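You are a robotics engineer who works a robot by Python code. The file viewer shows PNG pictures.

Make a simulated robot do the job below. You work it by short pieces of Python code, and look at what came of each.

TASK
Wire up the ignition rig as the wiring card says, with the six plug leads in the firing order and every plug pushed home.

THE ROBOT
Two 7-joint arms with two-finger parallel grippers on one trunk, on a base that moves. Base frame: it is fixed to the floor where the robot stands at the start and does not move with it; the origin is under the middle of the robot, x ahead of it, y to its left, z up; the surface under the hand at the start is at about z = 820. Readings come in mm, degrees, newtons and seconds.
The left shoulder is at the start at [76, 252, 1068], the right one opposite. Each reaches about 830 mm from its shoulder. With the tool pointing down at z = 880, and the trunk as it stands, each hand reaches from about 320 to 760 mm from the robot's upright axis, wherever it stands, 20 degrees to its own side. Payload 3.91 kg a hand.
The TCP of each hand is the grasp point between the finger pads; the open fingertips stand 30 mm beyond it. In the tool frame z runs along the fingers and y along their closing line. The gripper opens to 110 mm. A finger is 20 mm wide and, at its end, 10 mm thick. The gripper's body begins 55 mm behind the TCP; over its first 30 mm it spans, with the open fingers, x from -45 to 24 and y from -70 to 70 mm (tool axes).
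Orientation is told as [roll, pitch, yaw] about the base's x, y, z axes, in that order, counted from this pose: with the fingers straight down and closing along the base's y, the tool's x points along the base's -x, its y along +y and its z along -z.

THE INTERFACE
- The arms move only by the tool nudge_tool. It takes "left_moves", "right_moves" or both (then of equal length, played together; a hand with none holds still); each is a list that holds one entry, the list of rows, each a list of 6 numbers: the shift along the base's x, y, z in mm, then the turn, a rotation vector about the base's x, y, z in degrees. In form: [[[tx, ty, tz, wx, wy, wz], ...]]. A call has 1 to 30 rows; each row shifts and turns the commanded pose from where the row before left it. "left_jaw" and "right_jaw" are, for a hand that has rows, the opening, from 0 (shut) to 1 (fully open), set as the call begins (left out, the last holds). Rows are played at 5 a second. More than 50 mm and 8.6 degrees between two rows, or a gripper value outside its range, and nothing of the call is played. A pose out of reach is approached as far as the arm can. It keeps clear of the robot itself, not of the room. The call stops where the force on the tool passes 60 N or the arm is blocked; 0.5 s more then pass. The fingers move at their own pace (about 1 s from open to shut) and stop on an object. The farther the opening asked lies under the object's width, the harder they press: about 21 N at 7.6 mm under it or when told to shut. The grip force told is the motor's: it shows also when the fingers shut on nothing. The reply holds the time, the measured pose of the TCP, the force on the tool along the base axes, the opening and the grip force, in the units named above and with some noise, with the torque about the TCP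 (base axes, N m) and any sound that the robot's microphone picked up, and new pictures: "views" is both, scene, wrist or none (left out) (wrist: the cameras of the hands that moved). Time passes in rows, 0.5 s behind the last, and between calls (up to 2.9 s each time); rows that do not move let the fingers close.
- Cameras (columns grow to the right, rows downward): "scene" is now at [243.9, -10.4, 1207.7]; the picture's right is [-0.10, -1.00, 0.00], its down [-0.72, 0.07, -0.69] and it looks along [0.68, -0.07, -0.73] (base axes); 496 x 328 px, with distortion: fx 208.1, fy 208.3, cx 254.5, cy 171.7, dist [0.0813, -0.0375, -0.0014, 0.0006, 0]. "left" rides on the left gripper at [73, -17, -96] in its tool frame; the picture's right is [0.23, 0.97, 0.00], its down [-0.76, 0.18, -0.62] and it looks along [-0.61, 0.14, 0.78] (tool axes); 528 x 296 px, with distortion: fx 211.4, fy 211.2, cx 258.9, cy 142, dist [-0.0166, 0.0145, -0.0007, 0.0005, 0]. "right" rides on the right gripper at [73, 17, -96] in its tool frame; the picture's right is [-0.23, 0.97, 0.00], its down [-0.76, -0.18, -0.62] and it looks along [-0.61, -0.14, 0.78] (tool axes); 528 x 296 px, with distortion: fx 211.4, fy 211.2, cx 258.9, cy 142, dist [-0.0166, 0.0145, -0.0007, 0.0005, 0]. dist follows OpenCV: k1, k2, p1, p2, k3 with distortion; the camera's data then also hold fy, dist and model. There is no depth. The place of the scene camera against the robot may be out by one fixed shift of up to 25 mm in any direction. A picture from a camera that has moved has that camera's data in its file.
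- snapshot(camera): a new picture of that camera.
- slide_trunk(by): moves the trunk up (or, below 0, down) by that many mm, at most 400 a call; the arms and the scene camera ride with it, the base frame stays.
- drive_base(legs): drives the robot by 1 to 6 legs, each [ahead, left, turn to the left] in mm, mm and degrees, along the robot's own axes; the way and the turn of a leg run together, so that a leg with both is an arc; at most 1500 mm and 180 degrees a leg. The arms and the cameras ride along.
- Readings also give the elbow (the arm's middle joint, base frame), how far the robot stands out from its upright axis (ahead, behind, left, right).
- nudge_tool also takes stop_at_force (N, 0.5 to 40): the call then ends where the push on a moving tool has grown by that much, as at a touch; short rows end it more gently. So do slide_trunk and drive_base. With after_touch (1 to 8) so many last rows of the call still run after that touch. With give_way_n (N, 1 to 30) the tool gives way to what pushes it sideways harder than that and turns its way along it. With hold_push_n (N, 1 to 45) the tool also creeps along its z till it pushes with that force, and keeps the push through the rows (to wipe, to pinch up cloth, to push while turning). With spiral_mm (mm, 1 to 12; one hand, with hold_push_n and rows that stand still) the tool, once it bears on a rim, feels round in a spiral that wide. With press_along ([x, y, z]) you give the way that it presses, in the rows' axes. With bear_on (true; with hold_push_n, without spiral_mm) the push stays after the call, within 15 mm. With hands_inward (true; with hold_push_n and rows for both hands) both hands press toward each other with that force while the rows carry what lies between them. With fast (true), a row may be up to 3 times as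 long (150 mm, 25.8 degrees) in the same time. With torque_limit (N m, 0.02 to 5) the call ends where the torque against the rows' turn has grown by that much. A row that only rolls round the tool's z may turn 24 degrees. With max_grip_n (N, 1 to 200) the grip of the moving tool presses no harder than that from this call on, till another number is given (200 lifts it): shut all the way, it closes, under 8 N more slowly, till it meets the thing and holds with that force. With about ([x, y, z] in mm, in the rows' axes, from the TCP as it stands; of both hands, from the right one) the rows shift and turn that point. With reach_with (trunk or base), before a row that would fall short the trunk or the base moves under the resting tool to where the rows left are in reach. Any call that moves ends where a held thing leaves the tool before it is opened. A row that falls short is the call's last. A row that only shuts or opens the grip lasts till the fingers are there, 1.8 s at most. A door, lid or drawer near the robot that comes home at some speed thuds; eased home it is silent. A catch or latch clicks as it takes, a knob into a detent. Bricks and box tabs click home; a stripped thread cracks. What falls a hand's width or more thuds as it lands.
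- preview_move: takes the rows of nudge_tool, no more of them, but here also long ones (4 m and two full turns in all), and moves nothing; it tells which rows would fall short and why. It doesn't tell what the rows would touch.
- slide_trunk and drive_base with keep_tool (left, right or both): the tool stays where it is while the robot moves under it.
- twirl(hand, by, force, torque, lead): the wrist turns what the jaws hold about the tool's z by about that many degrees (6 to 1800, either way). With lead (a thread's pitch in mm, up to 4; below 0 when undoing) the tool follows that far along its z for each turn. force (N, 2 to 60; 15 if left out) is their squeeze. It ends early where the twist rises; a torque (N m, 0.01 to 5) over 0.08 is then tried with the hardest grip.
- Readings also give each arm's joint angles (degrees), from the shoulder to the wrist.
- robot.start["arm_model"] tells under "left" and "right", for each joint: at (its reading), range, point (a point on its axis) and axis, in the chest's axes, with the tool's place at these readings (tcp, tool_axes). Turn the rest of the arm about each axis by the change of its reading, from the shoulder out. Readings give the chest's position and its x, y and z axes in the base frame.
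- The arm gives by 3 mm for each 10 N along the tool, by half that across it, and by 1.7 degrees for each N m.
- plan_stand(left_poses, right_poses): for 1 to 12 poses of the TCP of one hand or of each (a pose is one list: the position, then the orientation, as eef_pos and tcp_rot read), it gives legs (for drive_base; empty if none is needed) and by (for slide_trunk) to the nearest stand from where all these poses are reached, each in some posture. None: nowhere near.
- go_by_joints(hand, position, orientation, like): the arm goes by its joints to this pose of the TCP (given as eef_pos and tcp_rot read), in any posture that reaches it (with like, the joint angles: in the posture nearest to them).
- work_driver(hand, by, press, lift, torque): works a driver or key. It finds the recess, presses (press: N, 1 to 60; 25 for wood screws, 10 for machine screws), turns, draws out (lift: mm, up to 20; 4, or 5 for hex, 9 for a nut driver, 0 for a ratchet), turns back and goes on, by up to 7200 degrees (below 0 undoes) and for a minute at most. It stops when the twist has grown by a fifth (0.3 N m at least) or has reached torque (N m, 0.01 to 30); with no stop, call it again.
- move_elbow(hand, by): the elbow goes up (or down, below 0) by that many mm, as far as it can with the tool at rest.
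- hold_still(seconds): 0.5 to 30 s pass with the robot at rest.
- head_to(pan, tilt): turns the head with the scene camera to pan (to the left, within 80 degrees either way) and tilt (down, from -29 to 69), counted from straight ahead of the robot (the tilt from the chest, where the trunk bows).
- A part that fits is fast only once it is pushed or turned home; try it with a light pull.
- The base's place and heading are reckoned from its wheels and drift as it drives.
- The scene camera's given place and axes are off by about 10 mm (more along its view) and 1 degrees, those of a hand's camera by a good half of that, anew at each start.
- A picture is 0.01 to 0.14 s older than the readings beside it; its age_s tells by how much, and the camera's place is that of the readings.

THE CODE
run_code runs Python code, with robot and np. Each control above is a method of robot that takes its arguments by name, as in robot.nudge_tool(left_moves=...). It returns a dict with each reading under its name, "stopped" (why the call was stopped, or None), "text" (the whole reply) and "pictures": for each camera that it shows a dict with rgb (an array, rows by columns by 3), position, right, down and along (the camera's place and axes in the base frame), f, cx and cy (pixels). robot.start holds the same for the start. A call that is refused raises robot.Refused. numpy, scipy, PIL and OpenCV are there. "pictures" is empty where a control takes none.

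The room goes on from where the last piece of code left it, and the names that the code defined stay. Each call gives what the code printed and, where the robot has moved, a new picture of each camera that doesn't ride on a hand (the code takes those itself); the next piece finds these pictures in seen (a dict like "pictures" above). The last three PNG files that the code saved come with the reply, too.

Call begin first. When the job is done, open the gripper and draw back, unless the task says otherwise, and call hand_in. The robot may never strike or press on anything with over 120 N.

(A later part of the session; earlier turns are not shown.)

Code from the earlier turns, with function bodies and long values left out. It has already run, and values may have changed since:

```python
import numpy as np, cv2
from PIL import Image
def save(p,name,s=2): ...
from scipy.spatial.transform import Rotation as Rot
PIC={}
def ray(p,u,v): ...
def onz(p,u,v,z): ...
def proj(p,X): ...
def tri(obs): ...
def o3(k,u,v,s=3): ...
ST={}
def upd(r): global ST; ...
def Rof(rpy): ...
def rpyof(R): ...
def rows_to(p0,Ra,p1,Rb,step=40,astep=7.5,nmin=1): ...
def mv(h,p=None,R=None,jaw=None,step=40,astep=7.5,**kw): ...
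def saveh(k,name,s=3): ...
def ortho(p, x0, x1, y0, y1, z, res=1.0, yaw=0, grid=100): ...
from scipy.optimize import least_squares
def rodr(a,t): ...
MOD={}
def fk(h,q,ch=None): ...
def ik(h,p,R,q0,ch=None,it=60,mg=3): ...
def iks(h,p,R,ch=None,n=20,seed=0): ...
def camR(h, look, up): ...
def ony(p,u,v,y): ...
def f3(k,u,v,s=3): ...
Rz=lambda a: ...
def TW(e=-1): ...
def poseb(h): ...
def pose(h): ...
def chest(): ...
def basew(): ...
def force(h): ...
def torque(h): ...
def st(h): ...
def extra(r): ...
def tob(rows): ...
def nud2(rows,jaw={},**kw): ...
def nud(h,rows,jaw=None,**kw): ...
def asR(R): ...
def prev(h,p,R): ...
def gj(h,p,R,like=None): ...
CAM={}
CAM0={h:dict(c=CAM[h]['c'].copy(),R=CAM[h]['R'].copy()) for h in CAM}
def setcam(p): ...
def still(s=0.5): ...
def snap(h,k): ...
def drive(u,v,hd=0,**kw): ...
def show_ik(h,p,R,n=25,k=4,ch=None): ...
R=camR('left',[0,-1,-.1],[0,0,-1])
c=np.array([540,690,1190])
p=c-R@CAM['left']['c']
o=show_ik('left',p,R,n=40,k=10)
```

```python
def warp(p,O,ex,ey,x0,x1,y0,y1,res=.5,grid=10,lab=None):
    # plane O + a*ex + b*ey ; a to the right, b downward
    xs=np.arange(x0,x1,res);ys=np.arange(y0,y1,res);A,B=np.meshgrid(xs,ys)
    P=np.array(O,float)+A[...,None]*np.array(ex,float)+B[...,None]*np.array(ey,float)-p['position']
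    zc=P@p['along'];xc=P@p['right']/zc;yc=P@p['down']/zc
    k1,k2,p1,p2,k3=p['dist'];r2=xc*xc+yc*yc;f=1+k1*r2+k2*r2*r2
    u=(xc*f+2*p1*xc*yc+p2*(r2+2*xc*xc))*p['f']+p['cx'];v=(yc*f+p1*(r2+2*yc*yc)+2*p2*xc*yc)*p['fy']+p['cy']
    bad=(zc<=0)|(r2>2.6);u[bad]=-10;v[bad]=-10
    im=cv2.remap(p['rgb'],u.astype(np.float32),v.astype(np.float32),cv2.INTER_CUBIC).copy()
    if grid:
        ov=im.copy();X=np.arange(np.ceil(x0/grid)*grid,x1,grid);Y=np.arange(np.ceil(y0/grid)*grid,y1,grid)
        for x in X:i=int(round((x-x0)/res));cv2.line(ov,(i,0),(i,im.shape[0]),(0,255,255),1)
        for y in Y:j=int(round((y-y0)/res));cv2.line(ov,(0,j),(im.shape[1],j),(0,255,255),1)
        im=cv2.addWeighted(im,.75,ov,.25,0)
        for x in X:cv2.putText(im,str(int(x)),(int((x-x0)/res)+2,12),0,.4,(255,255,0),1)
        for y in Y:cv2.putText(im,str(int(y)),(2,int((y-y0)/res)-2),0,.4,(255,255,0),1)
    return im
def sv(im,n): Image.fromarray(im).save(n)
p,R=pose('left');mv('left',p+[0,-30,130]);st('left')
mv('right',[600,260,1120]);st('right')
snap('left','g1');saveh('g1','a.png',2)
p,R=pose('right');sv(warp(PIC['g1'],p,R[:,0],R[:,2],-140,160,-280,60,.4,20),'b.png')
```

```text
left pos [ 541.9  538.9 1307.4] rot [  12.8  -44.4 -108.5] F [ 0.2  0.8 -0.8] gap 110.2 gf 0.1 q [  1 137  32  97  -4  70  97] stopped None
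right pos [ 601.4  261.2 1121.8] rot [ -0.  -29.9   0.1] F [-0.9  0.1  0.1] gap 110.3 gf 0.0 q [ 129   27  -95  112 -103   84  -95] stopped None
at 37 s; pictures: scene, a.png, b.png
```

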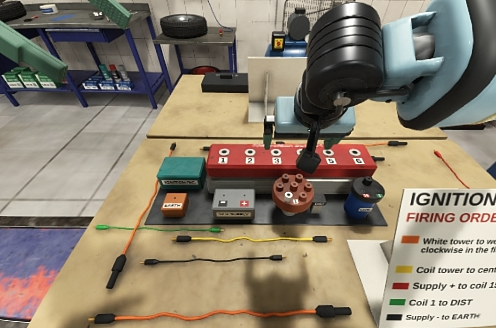

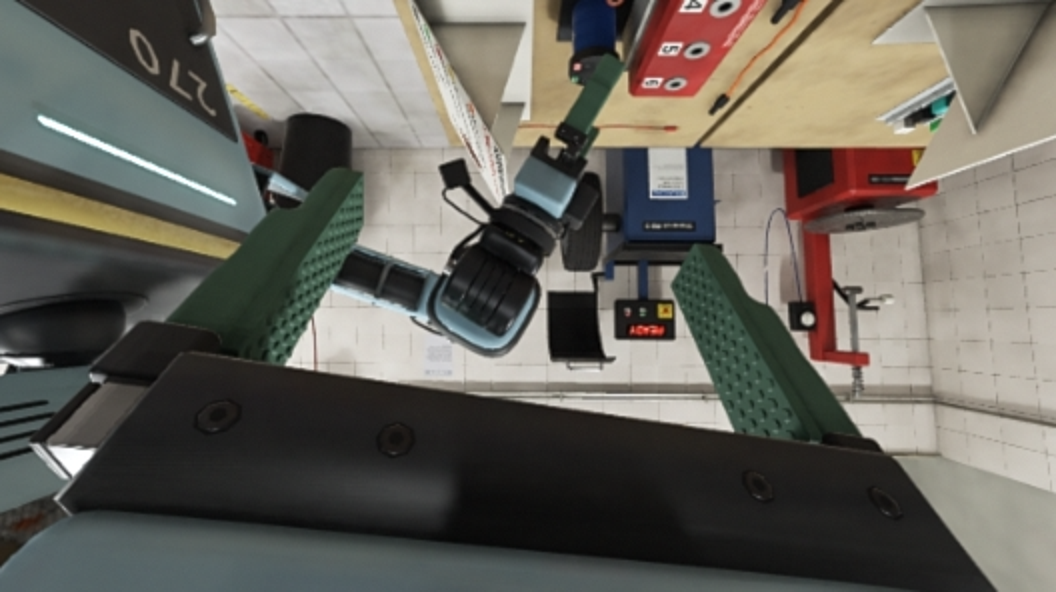

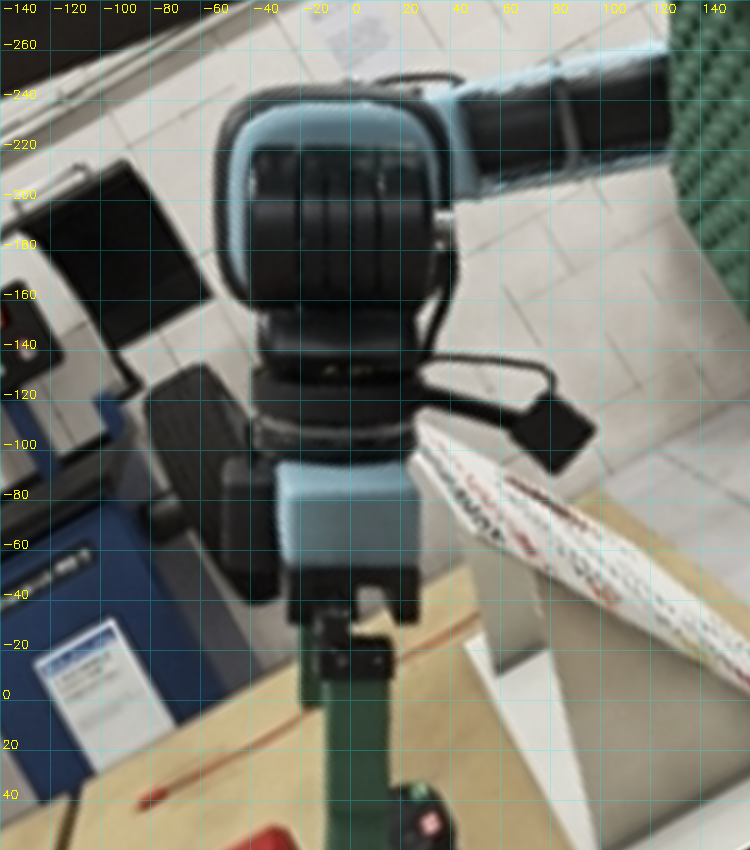

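```python
print(chest()[0],ST['trunk travel left (down, up)'])
def nat(h,p,R,ch=None,n=40,k=4):
    o=[x for x in iks(h,p,asR(R),ch=ch,n=n) if x[1][1]<90 and abs(x[1][2])<125]
    for a,q,pts in o[:k]: print('  ',h,round(a),np.round(q).astype(int).tolist(),'elbow',np.round(pts[3]),'wrist',np.round(pts[5]))
    if not o: print('  ',h,'none')
    return o
for p,R in [([545,540,835],[0,45,-90]),([400,640,835],[0,45,-90]),([580,770,835],[0,45,-90]),([545,540,950],[0,0,-90]),([660,270,960],[0,-45,-90]),([660,270,960],[0,-45,-30]),([780,450,980],[0,-45,-60])]:
    print(p,R);nat('left',p,R)
for p,R in [([545,150,835],[0,45,90]),([400,180,835],[0,45,90]),([580,440,835],[0,45,90]),([660,40,980],[0,-45,90]),([780,50,980],[0,-45,60]),([660,270,960],[0,-45,30])]:
    print(p,R);nat('right',p,R)
```

```text
[ 130.4  338.4 1200.9] [-451.0, 63.0]
[545, 540, 835] [0, 45, -90]
   left 7 [98, 19, -113, 92, 68, -108, -10] elbow [ 467.  668. 1113.] wrist [545. 406. 969.]
   left 6 [97, 19, -112, 92, 67, -109, -10] elbow [ 465.  670. 1107.] wrist [545. 406. 969.]
   left 4 [34, -19, -12, 92, -64, -111, -96] elbow [253. 474. 897.] wrist [545. 406. 970.]
   left 4 [34, -19, -11, 92, -65, -111, -96] elbow [252. 472. 898.] wrist [545. 406. 969.]
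[400, 640, 835] [0, 45, -90]
   left 9 [7, -14, -8, 126, -64, -105, -108] elbow [107. 507. 873.] wrist [400. 506. 969.]
   left 7 [8, -11, -9, 126, 118, 108, 74] elbow [108. 522. 870.] wrist [400. 506. 969.]
   left 6 [7, -17, -6, 126, 114, 102, 70] elbow [105. 488. 879.] wrist [400. 506. 969.]
   left 5 [8, -10, -10, 126, -61, -110, -106] elbow [109. 530. 868.] wrist [400. 506. 969.]
[580, 770, 835] [0, 45, -90]
   left 18 [97, 48, -111, 93, -129, 97, 146] elbow [ 388.  818. 1129.] wrist [580. 636. 969.]
   left 17 [40, -6, 15, 93, 126, 94, 65] elbow [291. 562. 891.] wrist [580. 636. 969.]
   left 14 [38, 3, 6, 93, -45, -101, -109] elbow [284. 607. 887.] wrist [580. 636. 970.]
   left 13 [38, 5, 4, 93, -43, -102, -107] elbow [283. 617. 888.] wrist [580. 636. 969.]
[545, 540, 950] [0, 0, -90]
   left 14 [124, 44, -117, 114, -88, 70, 158] elbow [ 409.  798. 1243.] wrist [ 545.  540. 1140.]
   left 14 [83, 44, -66, 114, 74, -101, -25] elbow [ 389.  801. 1088.] wrist [ 545.  540. 1140.]
   left 10 [79, 43, -60, 114, -108, 105, 153] elbow [ 385.  795. 1070.] wrist [ 545.  540. 1140.]
   left 3 [71, 39, -51, 114, 67, -112, -29] elbow [ 379.  779. 1037.] wrist [ 545.  540. 1140.]
[660, 270, 960] [0, -45, -90]
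   left 35 [83, 12, -62, 73, 86, -65, -42] elbow [ 452.  629. 1053.] wrist [ 660.  404. 1094.]
   left 34 [80, 11, -58, 73, 82, -68, -42] elbow [ 448.  623. 1042.] wrist [ 660.  404. 1094.]
   left 27 [73, 4, -43, 73, 70, -78, -44] elbow [ 430.  592. 1009.] wrist [ 660.  404. 1094.]
   left 27 [72, 4, -42, 73, 69, -79, -45] elbow [ 429.  590. 1007.] wrist [ 660.  404. 1094.]
[660, 270, 960] [0, -45, -30]
   left 35 [84, 12, -76, 95, 31, -70, 51] elbow [ 454.  630. 1056.] wrist [ 544.  337. 1094.]
   left 32 [74, 9, -63, 95, 24, -75, 41] elbow [ 429.  610. 1008.] wrist [ 544.  337. 1094.]
   left 29 [70, 6, -57, 95, 21, -77, 35] elbow [415. 597. 988.] wrist [ 544.  337. 1094.]
   left 29 [69, 6, -57, 95, 21, -77, 35] elbow [415. 597. 988.] wrist [ 544.  337. 1094.]
[780, 450, 980] [0, -45, -60]
   left 53 [99, 30, -85, 67, 104, -46, -32] elbow [ 451.  729. 1139.] wrist [ 713.  566. 1114.]
   left 47 [83, 24, -51, 67, 79, -63, -32] elbow [ 440.  702. 1066.] wrist [ 713.  566. 1114.]
   left 46 [81, 23, -48, 67, 76, -65, -33] elbow [ 438.  696. 1059.] wrist [ 713.  566. 1114.]
   left 44 [80, 21, -43, 67, 73, -67, -33] elbow [ 437.  689. 1050.] wrist [ 713.  566. 1114.]
[545, 150, 835] [0, 45, 90]
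   right 7 [98, 15, -114, 89, 69, -108, -10] elbow [ 464.   23. 1112.] wrist [545. 284. 969.]
   right 6 [97, 16, -111, 89, 67, -109, -11] elbow [ 461.   20. 1105.] wrist [545. 284. 969.]
   right 4 [96, 16, -110, 89, -114, 110, 168] elbow [ 460.   18. 1101.] wrist [545. 284. 969.]
   right 3 [94, 16, -108, 89, -116, 112, 168] elbow [ 457.   16. 1094.] wrist [545. 284. 969.]
[400, 180, 835] [0, 45, 90]
   right 10 [101, 9, -124, 112, 81, -105, 20] elbow [ 472.   57. 1124.] wrist [400. 314. 969.]
   right 7 [98, 11, -121, 112, -101, 108, -161] elbow [ 467.   47. 1108.] wrist [400. 314. 969.]
   right 6 [98, 11, -120, 112, -101, 109, -161] elbow [ 466.   46. 1107.] wrist [400. 314. 969.]
   right 3 [95, 12, -117, 112, 77, -112, 18] elbow [ 461.   38. 1093.] wrist [400. 314. 969.]
[580, 440, 835] [0, 45, 90]
   right none
[660, 40, 980] [0, -45, 90]
   right 39 [113, 52, -108, 73, -37, 66, 92] elbow [ 369. -163. 1193.] wrist [ 660.  -94. 1114.]
   right 37 [88, 52, -67, 73, -61, 78, 103] elbow [ 359. -161. 1118.] wrist [ 660.  -94. 1114.]
   right 26 [74, 45, -41, 73, 103, -89, -72] elbow [ 358. -138. 1066.] wrist [ 660.  -94. 1114.]
   right 24 [73, 44, -38, 73, 101, -91, -72] elbow [ 359. -134. 1060.] wrist [ 660.  -94. 1114.]
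[780, 50, 980] [0, -45, 60]
   right 50 [98, 41, -80, 57, -62, 57, 122] elbow [ 409. -113. 1139.] wrist [ 713.  -66. 1114.]
   right 32 [76, 25, -18, 57, 69, -83, -56] elbow [ 413.  -49. 1044.] wrist [ 713.  -66. 1114.]
   right 31 [76, 24, -17, 57, 68, -84, -57] elbow [ 413.  -46. 1043.] wrist [ 713.  -66. 1114.]
   right 26 [75, 20, -7, 57, -121, 89, 121] elbow [ 417.  -26. 1034.] wrist [ 713.  -66. 1114.]
[660, 270, 960] [0, -45, 30]
   right 36 [66, 25, -52, 108, 32, -73, 29] elbow [381. -38. 991.] wrist [ 544.  203. 1094.]
   right 36 [67, 26, -52, 108, 32, -73, 30] elbow [381. -39. 992.] wrist [ 544.  203. 1094.]
   right 36 [73, 30, -61, 108, 35, -69, 37] elbow [ 395.  -58. 1024.] wrist [ 544.  203. 1094.]
   right 36 [66, 26, -52, 108, 32, -73, 30] elbow [381. -39. 992.] wrist [ 544.  203. 1094.]
at 37 s; pictures: none, as the robot has not moved
```

```python
# obstacles in W: boxes (lo,hi), vertical cylinders (u,v,r,ztop), card quad
BOX={'table':([346,-480,770],[1700,810,820]),'cover':([725,0,820],[835,500,936]),'teal':([715,515,820],[820,650,895]),
     'supply':([615,345,820],[695,470,875]),'earth':([615,560,820],[680,630,870]),'dist':([630,150,820],[680,200,880]),'card2':([1130,-120,820],[1300,420,1110])}
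CYL={'cap':(660,255,58,928),'coil':(655,40,40,950)}
CARD=dict(O=np.array([376.,-375,820]),a=np.array([164.,0,244]),b=np.array([0,455.,0]))
def envd(P,skip=()):
    P=np.atleast_2d(P);D={}
    for k,(lo,hi) in BOX.items():
        if k in skip:continue
        q=np.maximum(np.array(lo)-P,P-np.array(hi));D[k]=np.linalg.norm(np.maximum(q,0),axis=1)+np.minimum(q.max(1),0)
    for k,(u,v,r,z) in CYL.items():
        if k in skip:continue
        q=np.stack([np.hypot(P[:,0]-u,P[:,1]-v)-r,P[:,2]-z],1);D[k]=np.linalg.norm(np.maximum(q,0),axis=1)+np.minimum(q.max(1),0)
    d=P-CARD['O'];a,b=CARD['a'],CARD['b']
    s=np.clip(d@a/(a@a),0,1);t=np.clip(d@b/(b@b),0,1);D['card']=np.linalg.norm(d-s[:,None]*a-t[:,None]*b,axis=1)-3
    return D
def handpts(h,gap):
    s=-1 if h=='left' else 1;L=[]
    for z in (30,15,0,-20,-40):
        for x in (-10,10):
            for y in (gap/2,gap/2+(10 if z>0 else 16)):
                L+=[[x,y,z,0],[x,-y,z,0]]
    nf=len(L)
    for z in (-55,-100):
        for x in (-26,24):
            for y in np.linspace(-70,70,9):L.append([x,y,z,0])
        for y in (-28,0,28):L.append([-45,y,z,0])
    L+=[[81,19*s,-106,21],[55,10*s,-115,10],[0,0,-115,38],[0,0,-150,40],[0,0,-190,52]]
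    return np.array(L,float),nf
def spheres(h,p,R,pts,gap):
    L,nf=handpts(h,gap);P=p+L[:,:3]@R.T;r=L[:,3];names=['finger']*nf+['body']*(len(L)-nf-5)+['cam','cam','wrist','wrist','wrist']
    if pts is not None:
        t=np.linspace(0,1,7)[:,None]
        P=np.vstack([P,pts[3]+(pts[5]-pts[3])*t,pts[1]+(pts[3]-pts[1])*t]);r=np.r_[r,np.linspace(62,50,7),np.full(7,68.)];names+=['fore']*7+['upper']*7
    return P,r,names
def clear(h,p,R,pts=None,gap=20,nofinger=False,skip=()):
    P,r,names=spheres(h,p,R,pts,gap);best=(1e9,'','')
    for k,d in envd(P,skip).items():
        d=d-r
        if nofinger:d=np.where(np.array(names)=='finger',1e9,d)
        i=d.argmin()
        if d[i]<best[0]:best=(round(float(d[i]),1),names[i],k)
    return best
def armgap(A,B):
    d=np.linalg.norm(A[0][:,None]-B[0][None],axis=2)-A[1][:,None]-B[1][None];i,j=np.unravel_index(d.argmin(),d.shape);return round(float(d[i,j]),1),A[2][i],B[2][j]
def other(h):return 'left' if h=='right' else 'right'
def cursph(h):
    p,R=pose(h);return spheres(h,p,R,fk(h,ST[h+'_joint angles'])[2],ST[h+'_finger_gap'])
def sim(h,rows,gap=None,nofinger=False,start=None):
    p,R=pose(h);q=np.array(ST[h+'_joint angles'],float);gap=ST[h+'_finger_gap'] if gap is None else gap
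    if start is not None:p,R,q=start
    worst=(1e9,);emax=0;mg=999;O=cursph(other(h));ag=(1e9,);rng=MOD[h]['rng']
    for r in rows:
        p=p+np.array(r[:3]);R=Rot.from_rotvec(r[3:],degrees=True).as_matrix()@R
        q,e,pts=ik(h,p,R,q,mg=1);emax=max(emax,e);mg=min(mg,np.minimum(q-rng[:,0],rng[:,1]-q).min())
        worst=min(worst,clear(h,p,R,pts,gap,nofinger));ag=min(ag,armgap(spheres(h,p,R,pts,gap),O))
    return dict(clear=worst,arms=ag,err=round(float(emax),1),mg=round(float(mg)),q=np.round(q).astype(int),end=(p,R,q))
def path(h,wps,step=40,astep=7.5,start=None):
    p,R=pose(h) if start is None else start[:2];rows=[]
    for p1,R1 in wps:
        p1=p if p1 is None else np.array(p1,float);R1=R if R1 is None else asR(R1)
        rows+=rows_to(p,R,p1,R1,step,astep);p,R=p1,R1
    return rows
class Stop(Exception):pass
def go(h,wps,jaw=None,minc=15,mina=15,step=40,astep=7.5,nofinger=False,dry=False,quiet=False,**kw):
    rows=path(h,wps,step,astep);s=sim(h,rows,None if jaw is None else max(jaw*110,0 if nofinger else ST[h+'_finger_gap']),nofinger)
    bad=s['clear'][0]<minc or s['arms'][0]<mina
    if dry or bad or s['err']>3:print('  sim',h,{k:v for k,v in s.items() if k!='end'})
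    if dry:return s
    if bad:raise Stop('clearance')
    r=nud(h,rows,jaw,**kw)
    if not quiet:st(h)
    p,R=pose(h);pe,Re,_=s['end']
    if 'stop_at_force' not in kw and (np.linalg.norm(p-pe)>8 or Rot.from_matrix(R@Re.T).magnitude()>.07 or r['stopped']):st(h);raise Stop('fell short')
    return r
go('right',[([620,120,1200],[0,-20,20])],jaw=0)
o=nat('left',[520,600,1150],[0,-30,-40])
gj('left',[520,600,1150],[0,-30,-40],o[0][1])
print(chest()[0])
```

```text
right pos [ 619.8  119.  1199.9] rot [ -0.  -20.2  20.1] F [0.5 0.5 0.1] gap 0.0 gf 16.5 q [ 132   46  -88  102  -83   88 -144] stopped None
   left 14 [78, 59, -25, 130, 89, -100, 21] elbow [ 323.  868. 1122.] wrist [ 447.  661. 1315.]
   left 13 [83, 64, -32, 130, -89, 95, -159] elbow [ 312.  879. 1143.] wrist [ 447.  661. 1315.]
   left 12 [76, 57, -22, 130, -92, 103, -159] elbow [ 329.  861. 1111.] wrist [ 447.  661. 1315.]
   left 10 [149, 73, -109, 130, -79, 69, -162] elbow [ 257.  899. 1265.] wrist [ 447.  661. 1315.]
left pos [ 519.   599.5 1150.7] rot [ -0.4 -29.9 -39.9] F [ 0.3 -0.7 -0.6] gap 110.2 gf 0.0 q [ 90  68 -42 130  93 -89  20] stopped None
[ 130.2  338.5 1203.8]
at 43 s; pictures: scene
```

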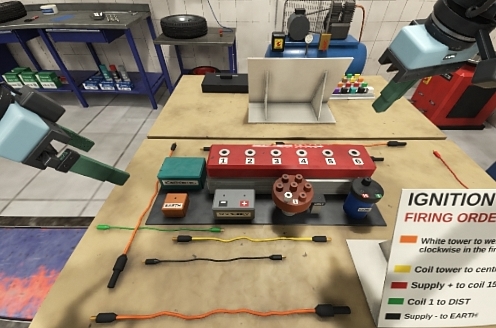

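```python
go('right',[([580,-120,1260],[0,-30,20])])
LP=[([640,560,1030],[0,-10,-20]),([660,600,1000],[0,-15,-70]),([700,480,1030],[0,-25,-80]),([740,400,1050],[0,-10,-110]),([660,330,1040],[0,-10,-80]),([680,200,1060],[0,-10,-80]),([620,260,1050],[0,-10,-30]),([590,260,1010],[0,-20,0]),([600,420,1000],[0,-20,0]),([640,420,980],[0,-45,-70]),([560,330,970],[0,-45,-10]),([700,400,1080],[0,-15,-10])]
for i,(p,R) in enumerate(LP):
    go('left',[(p,R)],jaw=0,minc=25);still(.5);snap('left','cl%d'%i)
def sheet(keys,name,cols=3,s=1):
    ims=[cv2.resize(PIC[k]['rgb'],None,fx=s,fy=s,interpolation=cv2.INTER_CUBIC) for k in keys]
    while len(ims)%cols:ims.append(ims[0]*0)
    sv(np.vstack([np.hstack(ims[i:i+cols]) for i in range(0,len(ims),cols)]),name)
sheet(['cl%d'%i for i in range(12)],'a.png')
```

```text
sim right {'clear': (131.7, 'finger', 'card'), 'arms': (368.0, 'upper', 'upper'), 'err': 19.5, 'mg': 1, 'q': array([ 106,   70,  -42,   98,  -90,  104, -171])}
   >> right hand out of reach, approached as far as the arm can: row 7 (row 7: joint 7 at its end (1 is at the shoulder); short by 21.0 mm and 1.0 degrees)
right pos [ 580.7 -100.5 1256.4] rot [  0.3 -29.5  19.7] F [ 0.3 -0.1  0.2] gap 0.0 gf 16.0 q [ 120   72  -60   97  -85   99 -172] stopped None
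right pos [ 580.7 -100.5 1256.4] rot [  0.3 -29.5  19.7] F [ 0.3 -0.1  0.2] gap 0.0 gf 16.0 q [ 120   72  -60   97  -85   99 -172] stopped None
Traceback (most recent call last):
  File "code18", line 2, in <module>
    go('right',[([580,-120,1260],[0,-30,20])])
    ~~^^^^^^^^^^^^^^^^^^^^^^^^^^^^^^^^^^^^^^^^
  File "code17", line 75, in go
    if 'stop_at_force' not in kw and (np.linalg.norm(p-pe)>8 or Rot.from_matrix(R@Re.T).magnitude()>.07 or r['stopped']):st(h);raise Stop('fell short')
                                                                                                                               ^^^^^^^^^^^^^^^^^^^^^^^^
Stop: fell short
at 45 s; pictures: scene
```

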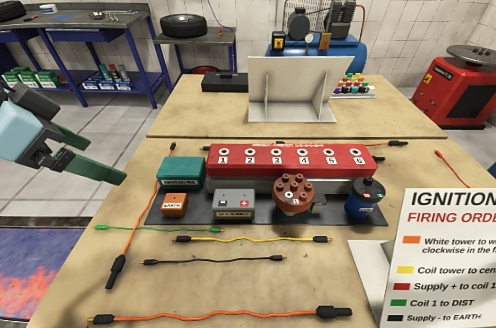

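```python
q,e,_=ik('right',np.array([600,-80,1250.]),Rof([0,-40,20]),[120,65,-60,97,95,-95,8]);print(q,e)
gj('right',[600,-80,1250],[0,-40,20],q)
LP=[([640,560,1030],[0,-10,-20]),([660,600,1000],[0,-15,-70]),([700,480,1030],[0,-25,-80]),([740,400,1050],[0,-10,-110]),([660,330,1040],[0,-10,-80]),([680,200,1060],[0,-10,-80]),([620,260,1050],[0,-10,-30]),([590,260,1010],[0,-20,0]),([600,420,1000],[0,-20,0]),([640,420,980],[0,-45,-70]),([560,330,970],[0,-45,-10]),([700,400,1080],[0,-15,-10])]
def sheet(keys,name,cols=3,s=1):
    ims=[cv2.resize(PIC[k]['rgb'],None,fx=s,fy=s,interpolation=cv2.INTER_CUBIC) for k in keys]
    while len(ims)%cols:ims.append(ims[0]*0)
    sv(np.vstack([np.hstack(ims[i:i+cols]) for i in range(0,len(ims),cols)]),name)
for i,(p,R) in enumerate(LP):
    go('left',[(p,R)],jaw=0,minc=25);still(.5);snap('left','cl%d'%i)
sheet(['cl%d'%i for i in range(12)],'a.png')
```

```text
[115.5  74.2 -58.7 103.   93.1 -85.2   9.8] 0.06771575386954623
right pos [ 600.5  -80.7 1249.7] rot [  0.2 -40.   19.7] F [-0.1 -1.3  0.1] gap 0.0 gf 16.3 q [116  75 -62 103  94 -83  10] stopped None
left pos [ 639.3  560.5 1031.4] rot [  0.3  -9.6 -19.7] F [-0.   0.1  0.1] gap 0.0 gf 15.2 q [  90   41  -60  100   72 -101   32] stopped None
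left pos [660.  597.9 997.4] rot [ -0.2 -15.1 -70.2] F [ 0.3  0.2 -0.2] gap 0.0 gf 14.7 q [ 87  46 -59  90  82 -91 -31] stopped None
left pos [ 700.8  481.7 1030.9] rot [ -0.2 -25.  -79.7] F [-0.5 -0.1 -0.2] gap 0.0 gf 14.5 q [ 92  30 -58  77  85 -88 -37] stopped None
left pos [ 740.7  395.5 1050.2] rot [   0.4  -10.1 -110.3] F [ 0.2 -0.3 -0.3] gap 0.0 gf 15.4 q [106   3 -68  40  80 -98 -74] stopped None
left pos [ 658.7  330.4 1041.1] rot [ -0.1  -9.7 -79.9] F [-0.5 -0.9 -0.4] gap 0.0 gf 14.9 q [ 99   8 -68  72  77 -97 -19] stopped None
   >> left hand out of reach, approached as far as the arm can: row 4 (row 4: the arm would meet the robot's body; short by 9.0 mm and 0.0 degrees)
left pos [ 677.3  210.8 1055.4] rot [ -0.2 -10.2 -79.9] F [0.3 0.6 0. ] gap 0.0 gf 15.5 q [107 -17 -68  36  74 -92 -29] stopped None
left pos [ 677.3  210.8 1055.4] rot [ -0.2 -10.2 -79.9] F [0.3 0.6 0. ] gap 0.0 gf 15.5 q [107 -17 -68  36  74 -92 -29] stopped None
Traceback (most recent call last):
  File "code19", line 10, in <module>
    go('left',[(p,R)],jaw=0,minc=25);still(.5);snap('left','cl%d'%i)
    ~~^^^^^^^^^^^^^^^^^^^^^^^^^^^^^^
  File "code17", line 75, in go
    if 'stop_at_force' not in kw and (np.linalg.norm(p-pe)>8 or Rot.from_matrix(R@Re.T).magnitude()>.07 or r['stopped']):st(h);raise Stop('fell short')
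                                                                                                                               ^^^^^^^^^^^^^^^^^^^^^^^^
Stop: fell short
at 62 s; pictures: scene
```

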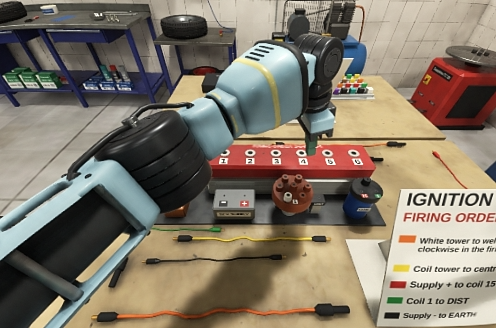

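```python
still(.5);snap('left','cl5')
for i,(p,R) in list(enumerate(LP))[6:]:
    go('left',[(p,R)],jaw=0,minc=25);still(.5);snap('left','cl%d'%i)
sheet(['cl%d'%i for i in range(12)],'a.png')
print(chest()[0])
```

```text
left pos [ 621.2  258.9 1051.5] rot [ -0.2 -10.  -29.7] F [-1.2 -0.3  0.3] gap 0.0 gf 15.3 q [ 100   -1  -69   76   68 -100   42] stopped None
left pos [ 587.3  261.2 1010. ] rot [ -0.2 -20.    0.4] F [ 0.2  0.1 -0.6] gap 0.0 gf 15.0 q [  94    0  -74   89   53 -103   81] stopped None
left pos [ 603.1  417.8 1001.3] rot [  0.  -20.1   0.1] F [-0.2  0.4 -0.9] gap 0.0 gf 14.8 q [  91   26  -71  109   57 -101   74] stopped None
left pos [639.1 422.7 980.9] rot [  0.1 -45.3 -70.3] F [0.4 0.4 0.6] gap 0.0 gf 15.0 q [ 81  41 -66 101  83 -54 -18] stopped None
left pos [559.6 329.4 971.3] rot [  0.1 -44.7 -10.2] F [-0.1 -0.4 -0.7] gap 0.0 gf 14.7 q [  74   15  -74  119   16 -100   72] stopped None
left pos [ 700.1  401.6 1081.5] rot [ -0.2 -15.1 -10.2] F [-0.9  0.1  0.1] gap 0.0 gf 15.3 q [  96   12  -56   78   58 -105   43] stopped None
[ 128.4  338.7 1206.7]
at 76 s; pictures: scene, a.png
```

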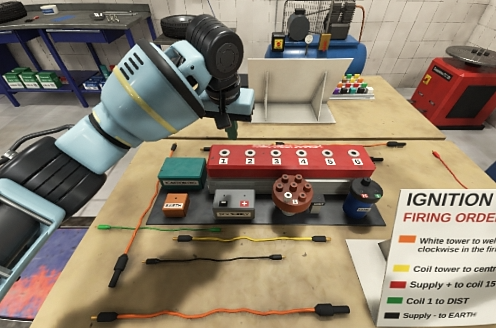

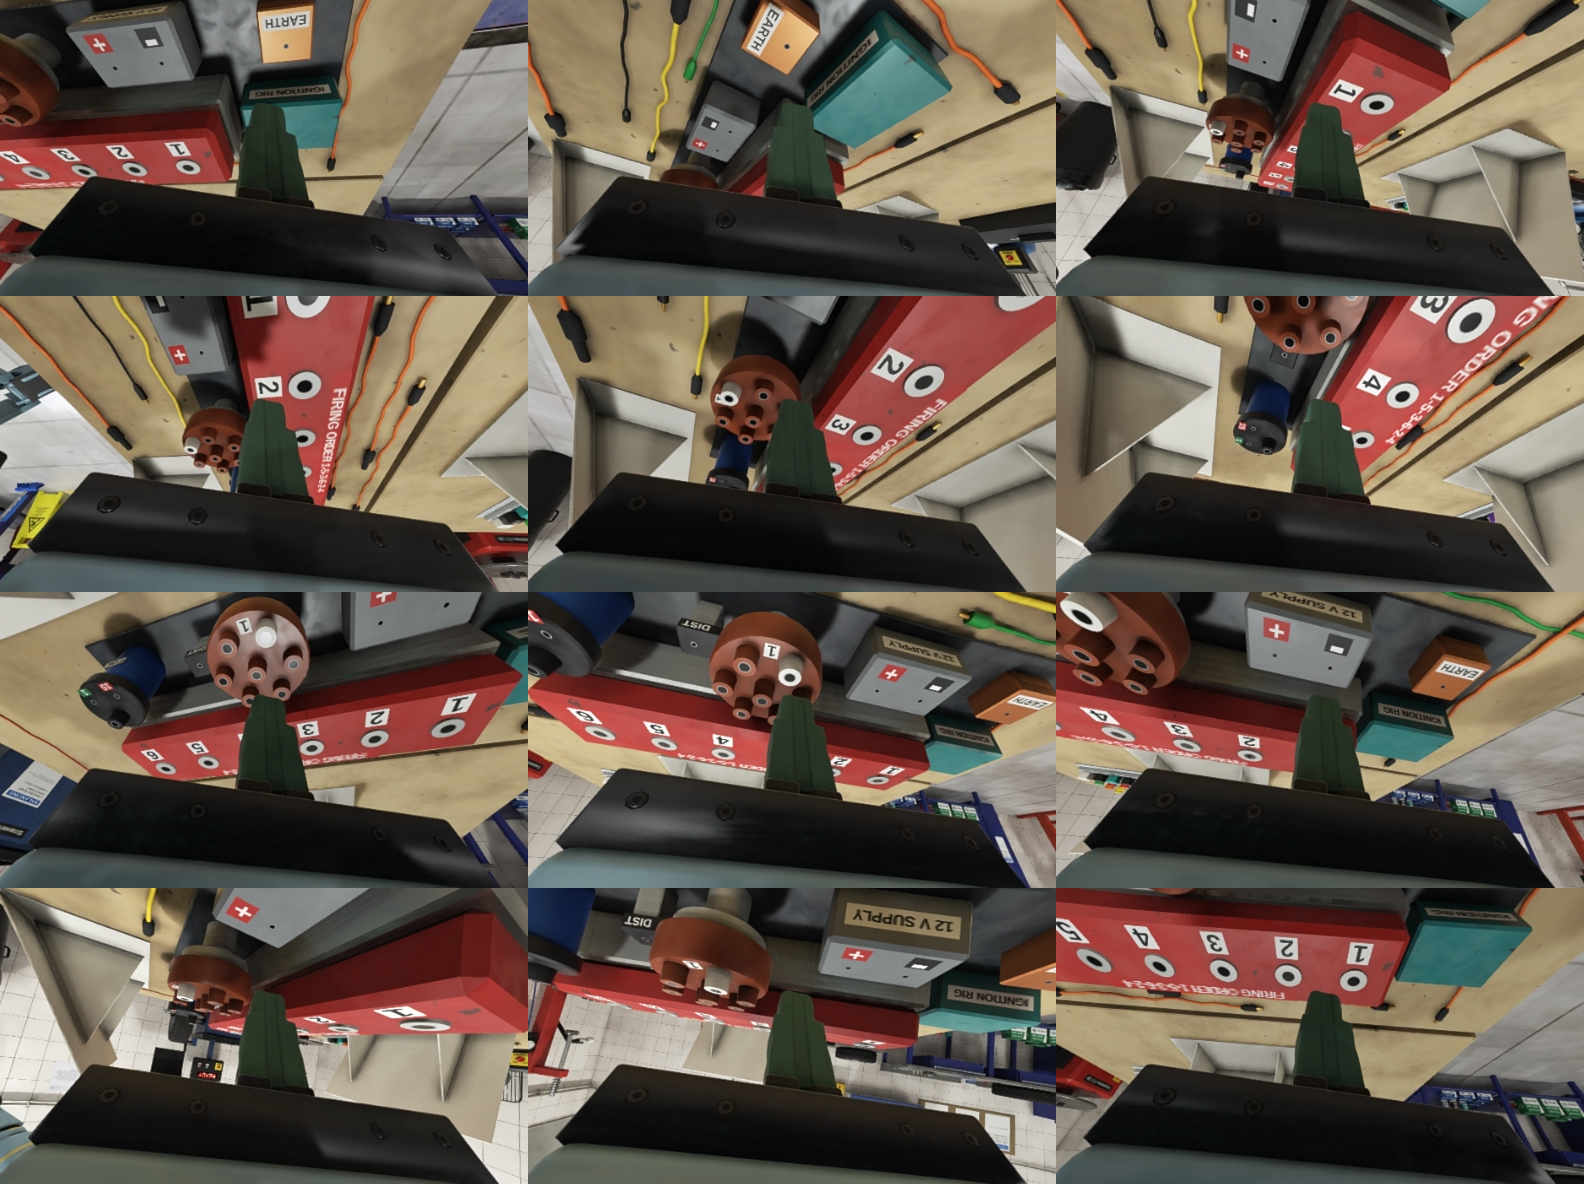

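```python
go('left',[([560,700,1100],[0,-30,-50])])
RP=[([700,-40,1130],[0,-15,70]),([700,-50,1050],[0,-30,85]),([700,20,1050],[0,-10,80]),([720,120,1050],[0,-10,100]),([680,200,1040],[0,-10,70]),([680,330,1030],[0,-10,70]),([640,410,1010],[0,-15,30]),([640,300,1030],[0,-10,10]),([670,200,1040],[0,-5,0]),([740,200,1070],[0,-10,10]),([740,60,1070],[0,-10,20]),([680,100,1070],[0,-5,-10])]
s=None
for p,R in RP:
    rows=path('right',[(p,R)],start=s);x=sim('right',rows,start=s);s=x['end'];print(p,R,{k:v for k,v in x.items() if k!='end'})
```

```text
left pos [ 561.   697.5 1097.3] rot [  0.2 -29.8 -50.1] F [-0.1  1.  -0.6] gap 0.0 gf 15.4 q [ 70  76 -33 114  97 -81 -15] stopped None
[700, -40, 1130] [0, -15, 70] {'clear': (132.1, 'fore', 'card'), 'arms': (368.0, 'upper', 'upper'), 'err': 0.0, 'mg': 16, 'q': array([112,  46, -72,  64,  95, -99, -51])}
[700, -50, 1050] [0, -30, 85] {'clear': (69.7, 'fore', 'card'), 'arms': (368.0, 'upper', 'upper'), 'err': 0.1, 'mg': 19, 'q': array([101,  48, -67,  57, 106, -93, -76])}
[700, 20, 1050] [0, -10, 80] {'clear': (68.7, 'finger', 'coil'), 'arms': (368.0, 'upper', 'upper'), 'err': 0.1, 'mg': 21, 'q': array([106,  43, -76,  70,  92, -94, -53])}
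[720, 120, 1050] [0, -10, 100] {'clear': (68.8, 'finger', 'coil'), 'arms': (368.0, 'upper', 'upper'), 'err': 0.0, 'mg': 20, 'q': array([107,  28, -77,  62,  92, -95, -67])}
[680, 200, 1040] [0, -10, 70] {'clear': (72.4, 'fore', 'card'), 'arms': (368.0, 'upper', 'upper'), 'err': 0.0, 'mg': 21, 'q': array([106,  28, -78,  80,  88, -90, -19])}
[680, 330, 1030] [0, -10, 70] {'clear': (61.8, 'upper', 'card'), 'arms': (308.5, 'body', 'finger'), 'err': 0.0, 'mg': 26, 'q': array([106,   9, -80,  68,  85, -87, -12])}
[640, 410, 1010] [0, -15, 30] {'clear': (53.7, 'upper', 'card'), 'arms': (202.3, 'body', 'finger'), 'err': 0.0, 'mg': 25, 'q': array([105,   2, -84,  76,  73, -84,  43])}
[640, 300, 1030] [0, -10, 10] {'clear': (54.5, 'upper', 'card'), 'arms': (237.1, 'body', 'finger'), 'err': 0.0, 'mg': 23, 'q': array([106,  16, -81,  87,  77, -92,  59])}
[670, 200, 1040] [0, -5, 0] {'clear': (66.2, 'upper', 'card'), 'arms': (340.6, 'body', 'body'), 'err': 0.0, 'mg': 19, 'q': array([106,  26, -79,  83,  82, -96,  55])}
[740, 200, 1070] [0, -10, 10] {'clear': (80.5, 'upper', 'card'), 'arms': (368.0, 'upper', 'upper'), 'err': 0.1, 'mg': 21, 'q': array([110,  19, -79,  64,  80, -92,  34])}
[740, 60, 1070] [0, -10, 20] {'clear': (88.7, 'upper', 'card'), 'arms': (368.0, 'upper', 'upper'), 'err': 0.0, 'mg': 23, 'q': array([109,  35, -77,  67,  83, -91,  11])}
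[680, 100, 1070] [0, -5, -10] {'clear': (89.9, 'finger', 'coil'), 'arms': (368.0, 'upper', 'upper'), 'err': 0.0, 'mg': 16, 'q': array([109,  36, -78,  83,  83, -99,  55])}
at 78 s; pictures: scene
```

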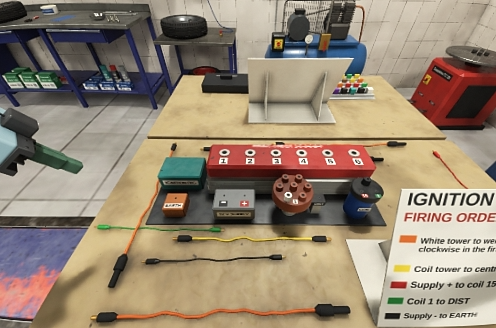

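```python
def curclear(h,nofinger=False):
    p,R=pose(h);return clear(h,p,R,fk(h,ST[h+'_joint angles'])[2],ST[h+'_finger_gap'],nofinger)
for i,(p,R) in enumerate(RP):
    go('right',[(p,R)],jaw=0,minc=30);still(.5);snap('right','cr%d'%i);print('     ',curclear('right'))
sheet(['cr%d'%i for i in range(12)],'a.png')
```

```text
right pos [ 698.6  -39.7 1130.9] rot [  0.1 -15.   70.4] F [-0.  -0.2 -0.2] gap 0.0 gf 16.3 q [ 112   46  -71   63   94 -100  -52] stopped None
      (132.1, 'fore', 'card')
right pos [ 703.   -49.4 1049.5] rot [ -0.4 -29.8  85.2] F [ 0.3 -0.7  0.2] gap 0.0 gf 16.4 q [ 99  47 -65  55 103 -94 -77] stopped None
      (68.6, 'fore', 'card')
right pos [ 701.4   21.8 1050.5] rot [-0.1 -9.9 79.8] F [-0.6  1.4  1.1] gap 0.0 gf 16.5 q [106  42 -75  70  91 -94 -53] stopped None
      (69.1, 'finger', 'coil')
right pos [ 718.3  119.8 1050.9] rot [  0.4 -10.1 100.1] F [-0.2 -0.3 -0.1] gap 0.0 gf 16.6 q [107  28 -77  61  92 -96 -67] stopped None
      (79.7, 'fore', 'card')
right pos [ 677.1  200.5 1038. ] rot [-0.2 -9.9 70. ] F [-0.6 -0.5  0.4] gap 0.0 gf 16.4 q [105  28 -78  80  87 -90 -19] stopped None
      (72.5, 'fore', 'card')
right pos [ 679.8  328.4 1029.4] rot [-0.1 -9.8 70. ] F [-0.4  0.2  0.1] gap 0.0 gf 15.9 q [106   9 -80  68  85 -88 -13] stopped None
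      (61.5, 'upper', 'card')
right pos [ 643.7  413.  1012.4] rot [  0.1 -15.1  30. ] F [-0.4  0.6  0.7] gap 0.0 gf 16.5 q [104   1 -83  74  73 -84  42] stopped None
      (55.2, 'upper', 'card')
right pos [ 640.6  299.8 1029.2] rot [-0.  -9.9 10. ] F [ 0.5  0.2 -0.1] gap 0.0 gf 16.0 q [105  16 -80  86  76 -93  58] stopped None
      (61.4, 'upper', 'card')
right pos [ 670.   197.5 1038.4] rot [ 0.1 -5.  -0.1] F [0.4 0.3 0. ] gap 0.0 gf 16.2 q [106  26 -79  83  81 -96  55] stopped None
      (73.7, 'fore', 'card')
right pos [ 739.6  202.3 1070.3] rot [ 0.  -9.8 10. ] F [-0.8 -0.2  0.8] gap 0.0 gf 17.0 q [109  18 -77  63  78 -93  33] stopped None
      (85.0, 'upper', 'card')
right pos [ 740.5   56.8 1070. ] rot [  0.  -10.4  20.1] F [1.  0.7 0.9] gap 0.0 gf 16.3 q [108  34 -75  67  81 -92  10] stopped None
      (93.1, 'fore', 'card')
right pos [ 678.7  100.7 1071.4] rot [ -0.   -4.8 -10.4] F [ 0.9  0.1 -0.2] gap 0.0 gf 16.6 q [ 108   36  -76   82   83 -100   55] stopped None
      (91.6, 'finger', 'coil')
at 99 s; pictures: scene, a.png
```

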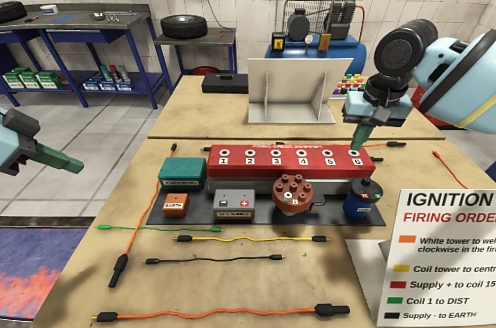

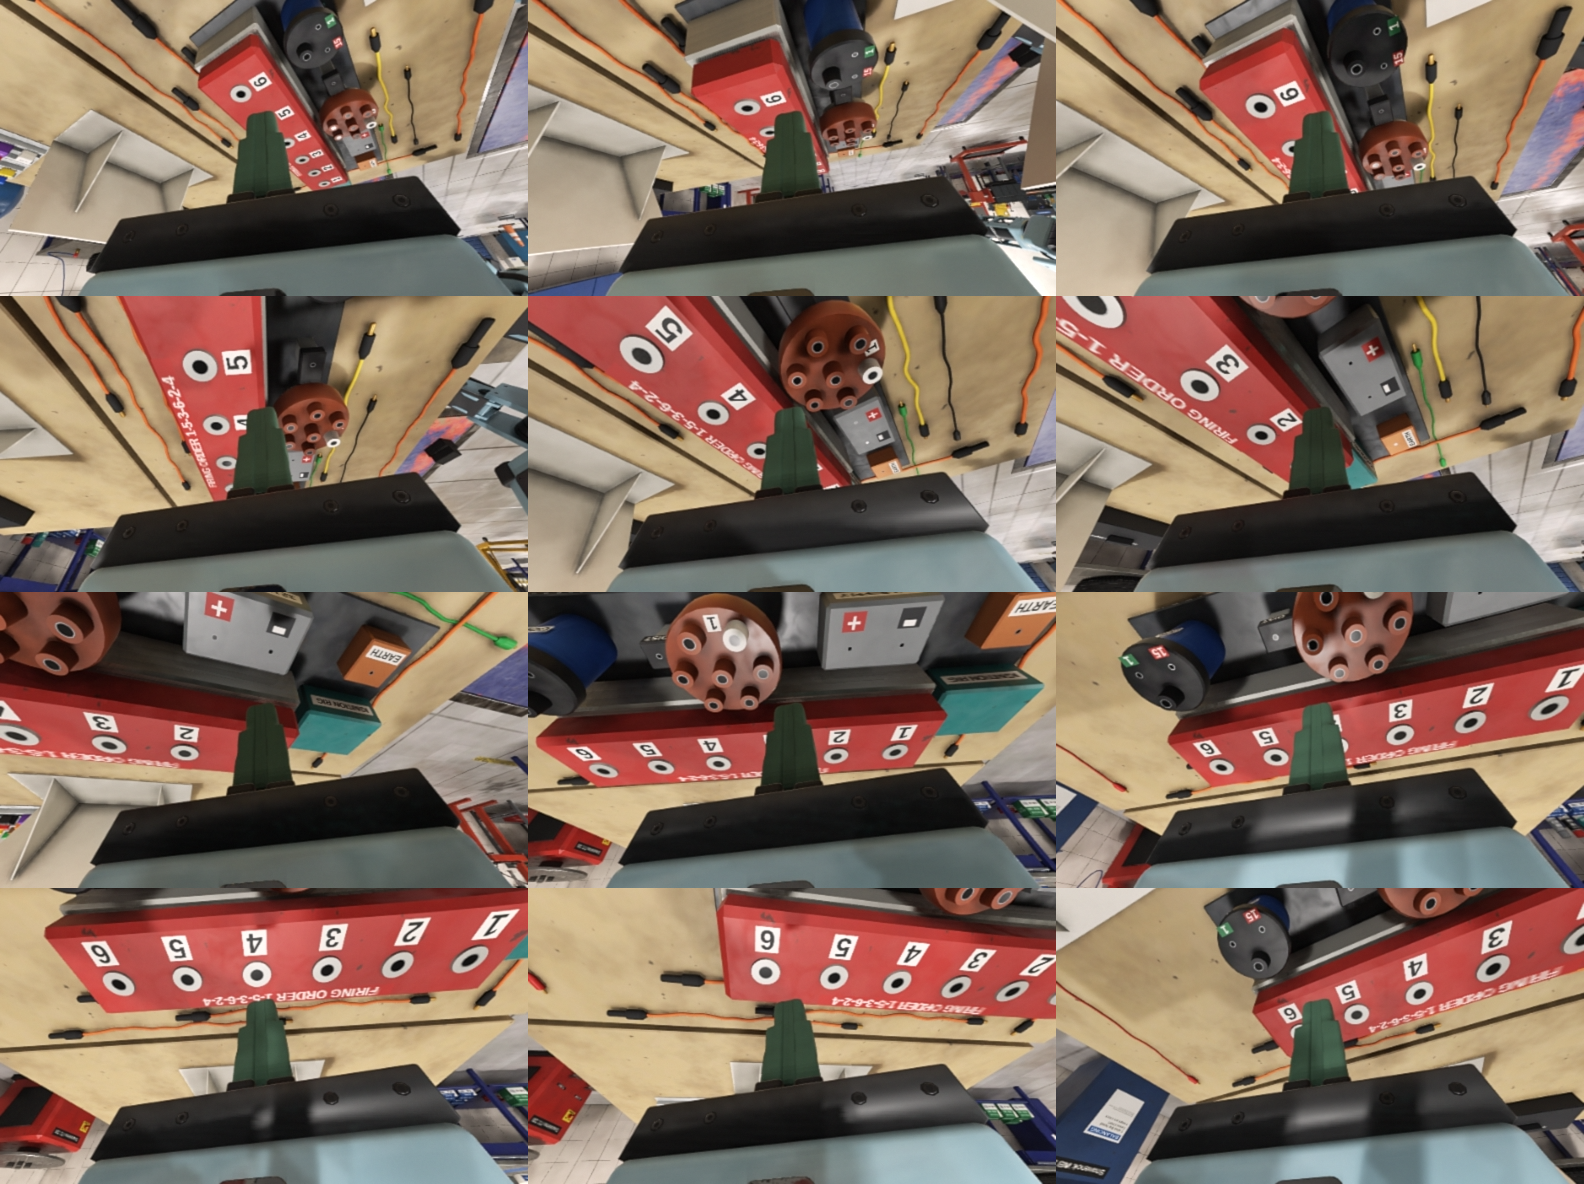

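```python
man={'cl0':dict(E=(287,46),SP=(114,69),SM=(160,65),W1=(185,168),W2=(135,168),W4=(18,170)),
'cl1':dict(E=(787,47),SM=(733,128),SP=(720,148)),
'cl2':dict(W1=(1376,104),SM=(1274,20),SP=(1266,61),T1=(1217,133)),
'cl3':dict(W2=(305,386),SP=(202,353),T1=(191,449)),
'cl4':dict(W2=(923,382),W3=(867,434),T1=(727,399),T5=(763,395),TC=(745,418),T4=(722,422),T2=(746,439)),
'cl5':dict(W3=(1470,320),W4=(1402,394),W5=(1361,440),D=(1284,355),CT=(1267,447)),
'cl6':dict(T1=(266,637),T4=(226,649),TC=(256,676),T5=(293,663),T2=(222,683),T3=(281,694),SP=(385,622),SM=(447,604),W1=(449,727),W2=(375,738),W3=(312,747),W5=(208,763),W6=(166,769),CT=(115,724),C15=(118,696),C1=(96,701)),
'cl7':dict(T1=(790,677),T4=(744,666),T2=(723,690),TC=(763,701),T6=(740,713),D=(694,645),SP=(880,690),SM=(924,700),E=(1010,707),C15=(547,644),W6=(600,732),W5=(664,744),W4=(721,755),W1=(880,780)),
'cr0':dict(W6=(240,93),CT=(313,57),C1=(326,28),C15=(328,48),D=(333,82)),
'cr2':dict(W6=(1261,106),CT=(1356,68),C1=(1380,32),C15=(1383,63),D=(1381,111),T1=(1419,166)),
'cr3':dict(W5=(199,366),W4=(216,425),D=(312,365),T1=(334,442)),
'cr4':dict(W5=(641,356),W4=(711,413),T1=(873,375),T4=(860,344),T2=(817,347),T6=(797,380),TC=(836,379),T3=(814,404),T5=(849,401)),
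'cr5':dict(W3=(1199,385),W2=(1261,435),SP=(1351,366),SM=(1371,401),E=(1389,445)),
'cr6':dict(SP=(221,637),SM=(269,651),E=(373,665),W3=(109,744),W2=(185,753)),
'cr7':dict(T1=(735,640),T4=(692,645),T2=(686,680),TC=(723,679),T5=(763,673),T6=(712,704),T3=(749,702),SP=(851,650),SM=(903,646),E=(1018,632),W6=(603,771),W5=(660,767),W4=(715,763),W2=(836,756),W1=(897,752),D=(658,656)),
'cr8':dict(C1=(1141,672),C15=(1168,667),CT=(1166,703),D=(1275,637),W6=(1220,767),W5=(1275,757),W3=(1401,734),W2=(1472,722),W1=(1549,707)),
'cr9':dict(W6=(118,983),W5=(186,978),W4=(256,974),W3=(327,969),W2=(397,964),W1=(469,959)),
'cr11':dict(C1=(1232,944),C15=(1262,930),CT=(1258,967),W5=(1356,1014),W4=(1419,993),W3=(1492,968))}
OBS=[(k,n,u%528,v%296) for k,d in man.items() for n,(u,v) in d.items()]
LM={}
for n in sorted({o[1] for o in OBS}):
    X,e=tri([(PIC[k],u,v) for k,m,u,v in OBS if m==n]);LM[n]=X
def bundle(OBS,posesig=None,verbose=True):
    names=sorted({o[1] for o in OBS});keys=sorted({o[0] for o in OBS});hs=['left','right']
    x0=np.r_[np.concatenate([np.r_[CAM[h]['c']-CAM0[h]['c'],Rot.from_matrix(CAM0[h]['R'].T@CAM[h]['R']).as_rotvec(degrees=True)] for h in hs]),np.concatenate([LM[n] for n in names])]
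    nb=len(x0)
    if posesig:x0=np.r_[x0,np.zeros(6*len(keys))]
    byk={k:[(names.index(n),u,v) for kk,n,u,v in OBS if kk==k] for k in keys}
    def res(x):
        for i,h in enumerate(hs):
            CAM[h]['c']=CAM0[h]['c']+x[6*i:6*i+3];CAM[h]['R']=CAM0[h]['R']@Rot.from_rotvec(x[6*i+3:6*i+6],degrees=True).as_matrix()
        L=x[12:nb].reshape(-1,3);out=[]
        for j,k in enumerate(keys):
            p=dict(setcam(PIC[k]))
            if posesig:
                d=x[nb+6*j:nb+6*j+6];dR=Rot.from_rotvec(d[3:],degrees=True).as_matrix();p['position']=p['tcp']+d[:3]+dR@(p['position']-p['tcp'])
                for a in('right','down','along'):p[a]=dR@p[a]
            a=np.array(byk[k]);out.append(((proj(p,L[a[:,0].astype(int)])-a[:,1:])/.25).ravel())
        out.append(x[:12]/np.tile([6,6,6,1,1,1],2))
        if posesig:out.append(x[nb:]/np.tile([posesig[0]]*3+[posesig[1]]*3,len(keys)))
        return np.concatenate(out)
    s=least_squares(res,x0,loss='soft_l1',f_scale=1.5);r=res(s.x)
    for i,n in enumerate(names):LM[n]=s.x[12+3*i:15+3*i].copy()
    e=r[:2*len(OBS)].reshape(-1,2)*.25
    if verbose:
        print('rms px',np.round(np.sqrt((e**2).mean()),3),'median',np.round(np.median(np.linalg.norm(e,axis=1)),3));print('cams',np.round(s.x[:12],2).tolist())
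        if posesig:print('pose corr rms',np.round(s.x[nb:].reshape(-1,6).std(0),2).tolist())
    return s
s=bundle(OBS)
for n in LM:print(n,LM[n])
```

```text
rms px 2.083 median 0.975
cams [2.9, -4.08, 17.31, -0.13, -0.43, 0.15, 13.62, -3.74, 8.12, 0.89, 0.31, 0.44]
C1 [634.   23.6 914.3]
C15 [636.4  57.2 913.1]
CT [662.9  39.6 932.7]
D [645.5 159.2 873.7]
E [657.3 578.4 852.6]
SM [655.1 433.3 871. ]
SP [656.1 375.8 868.8]
T1 [612.9 257.8 924.7]
T2 [646.  200.6 925.1]
T3 [678.4 257.  924.3]
T4 [612.6 219.3 925.1]
T5 [644.5 276.6 925.2]
T6 [677.4 218.5 924.5]
TC [645.  239.4 928.8]
W1 [770.3 437.6 935. ]
W2 [772.6 358.6 933.4]
W3 [773.5 279.6 931.3]
W4 [773.2 197.7 931.9]
W5 [772.7 118.4 932. ]
W6 [773.4  38.8 931.2]
at 99 s; pictures: none, as the robot has not moved
```

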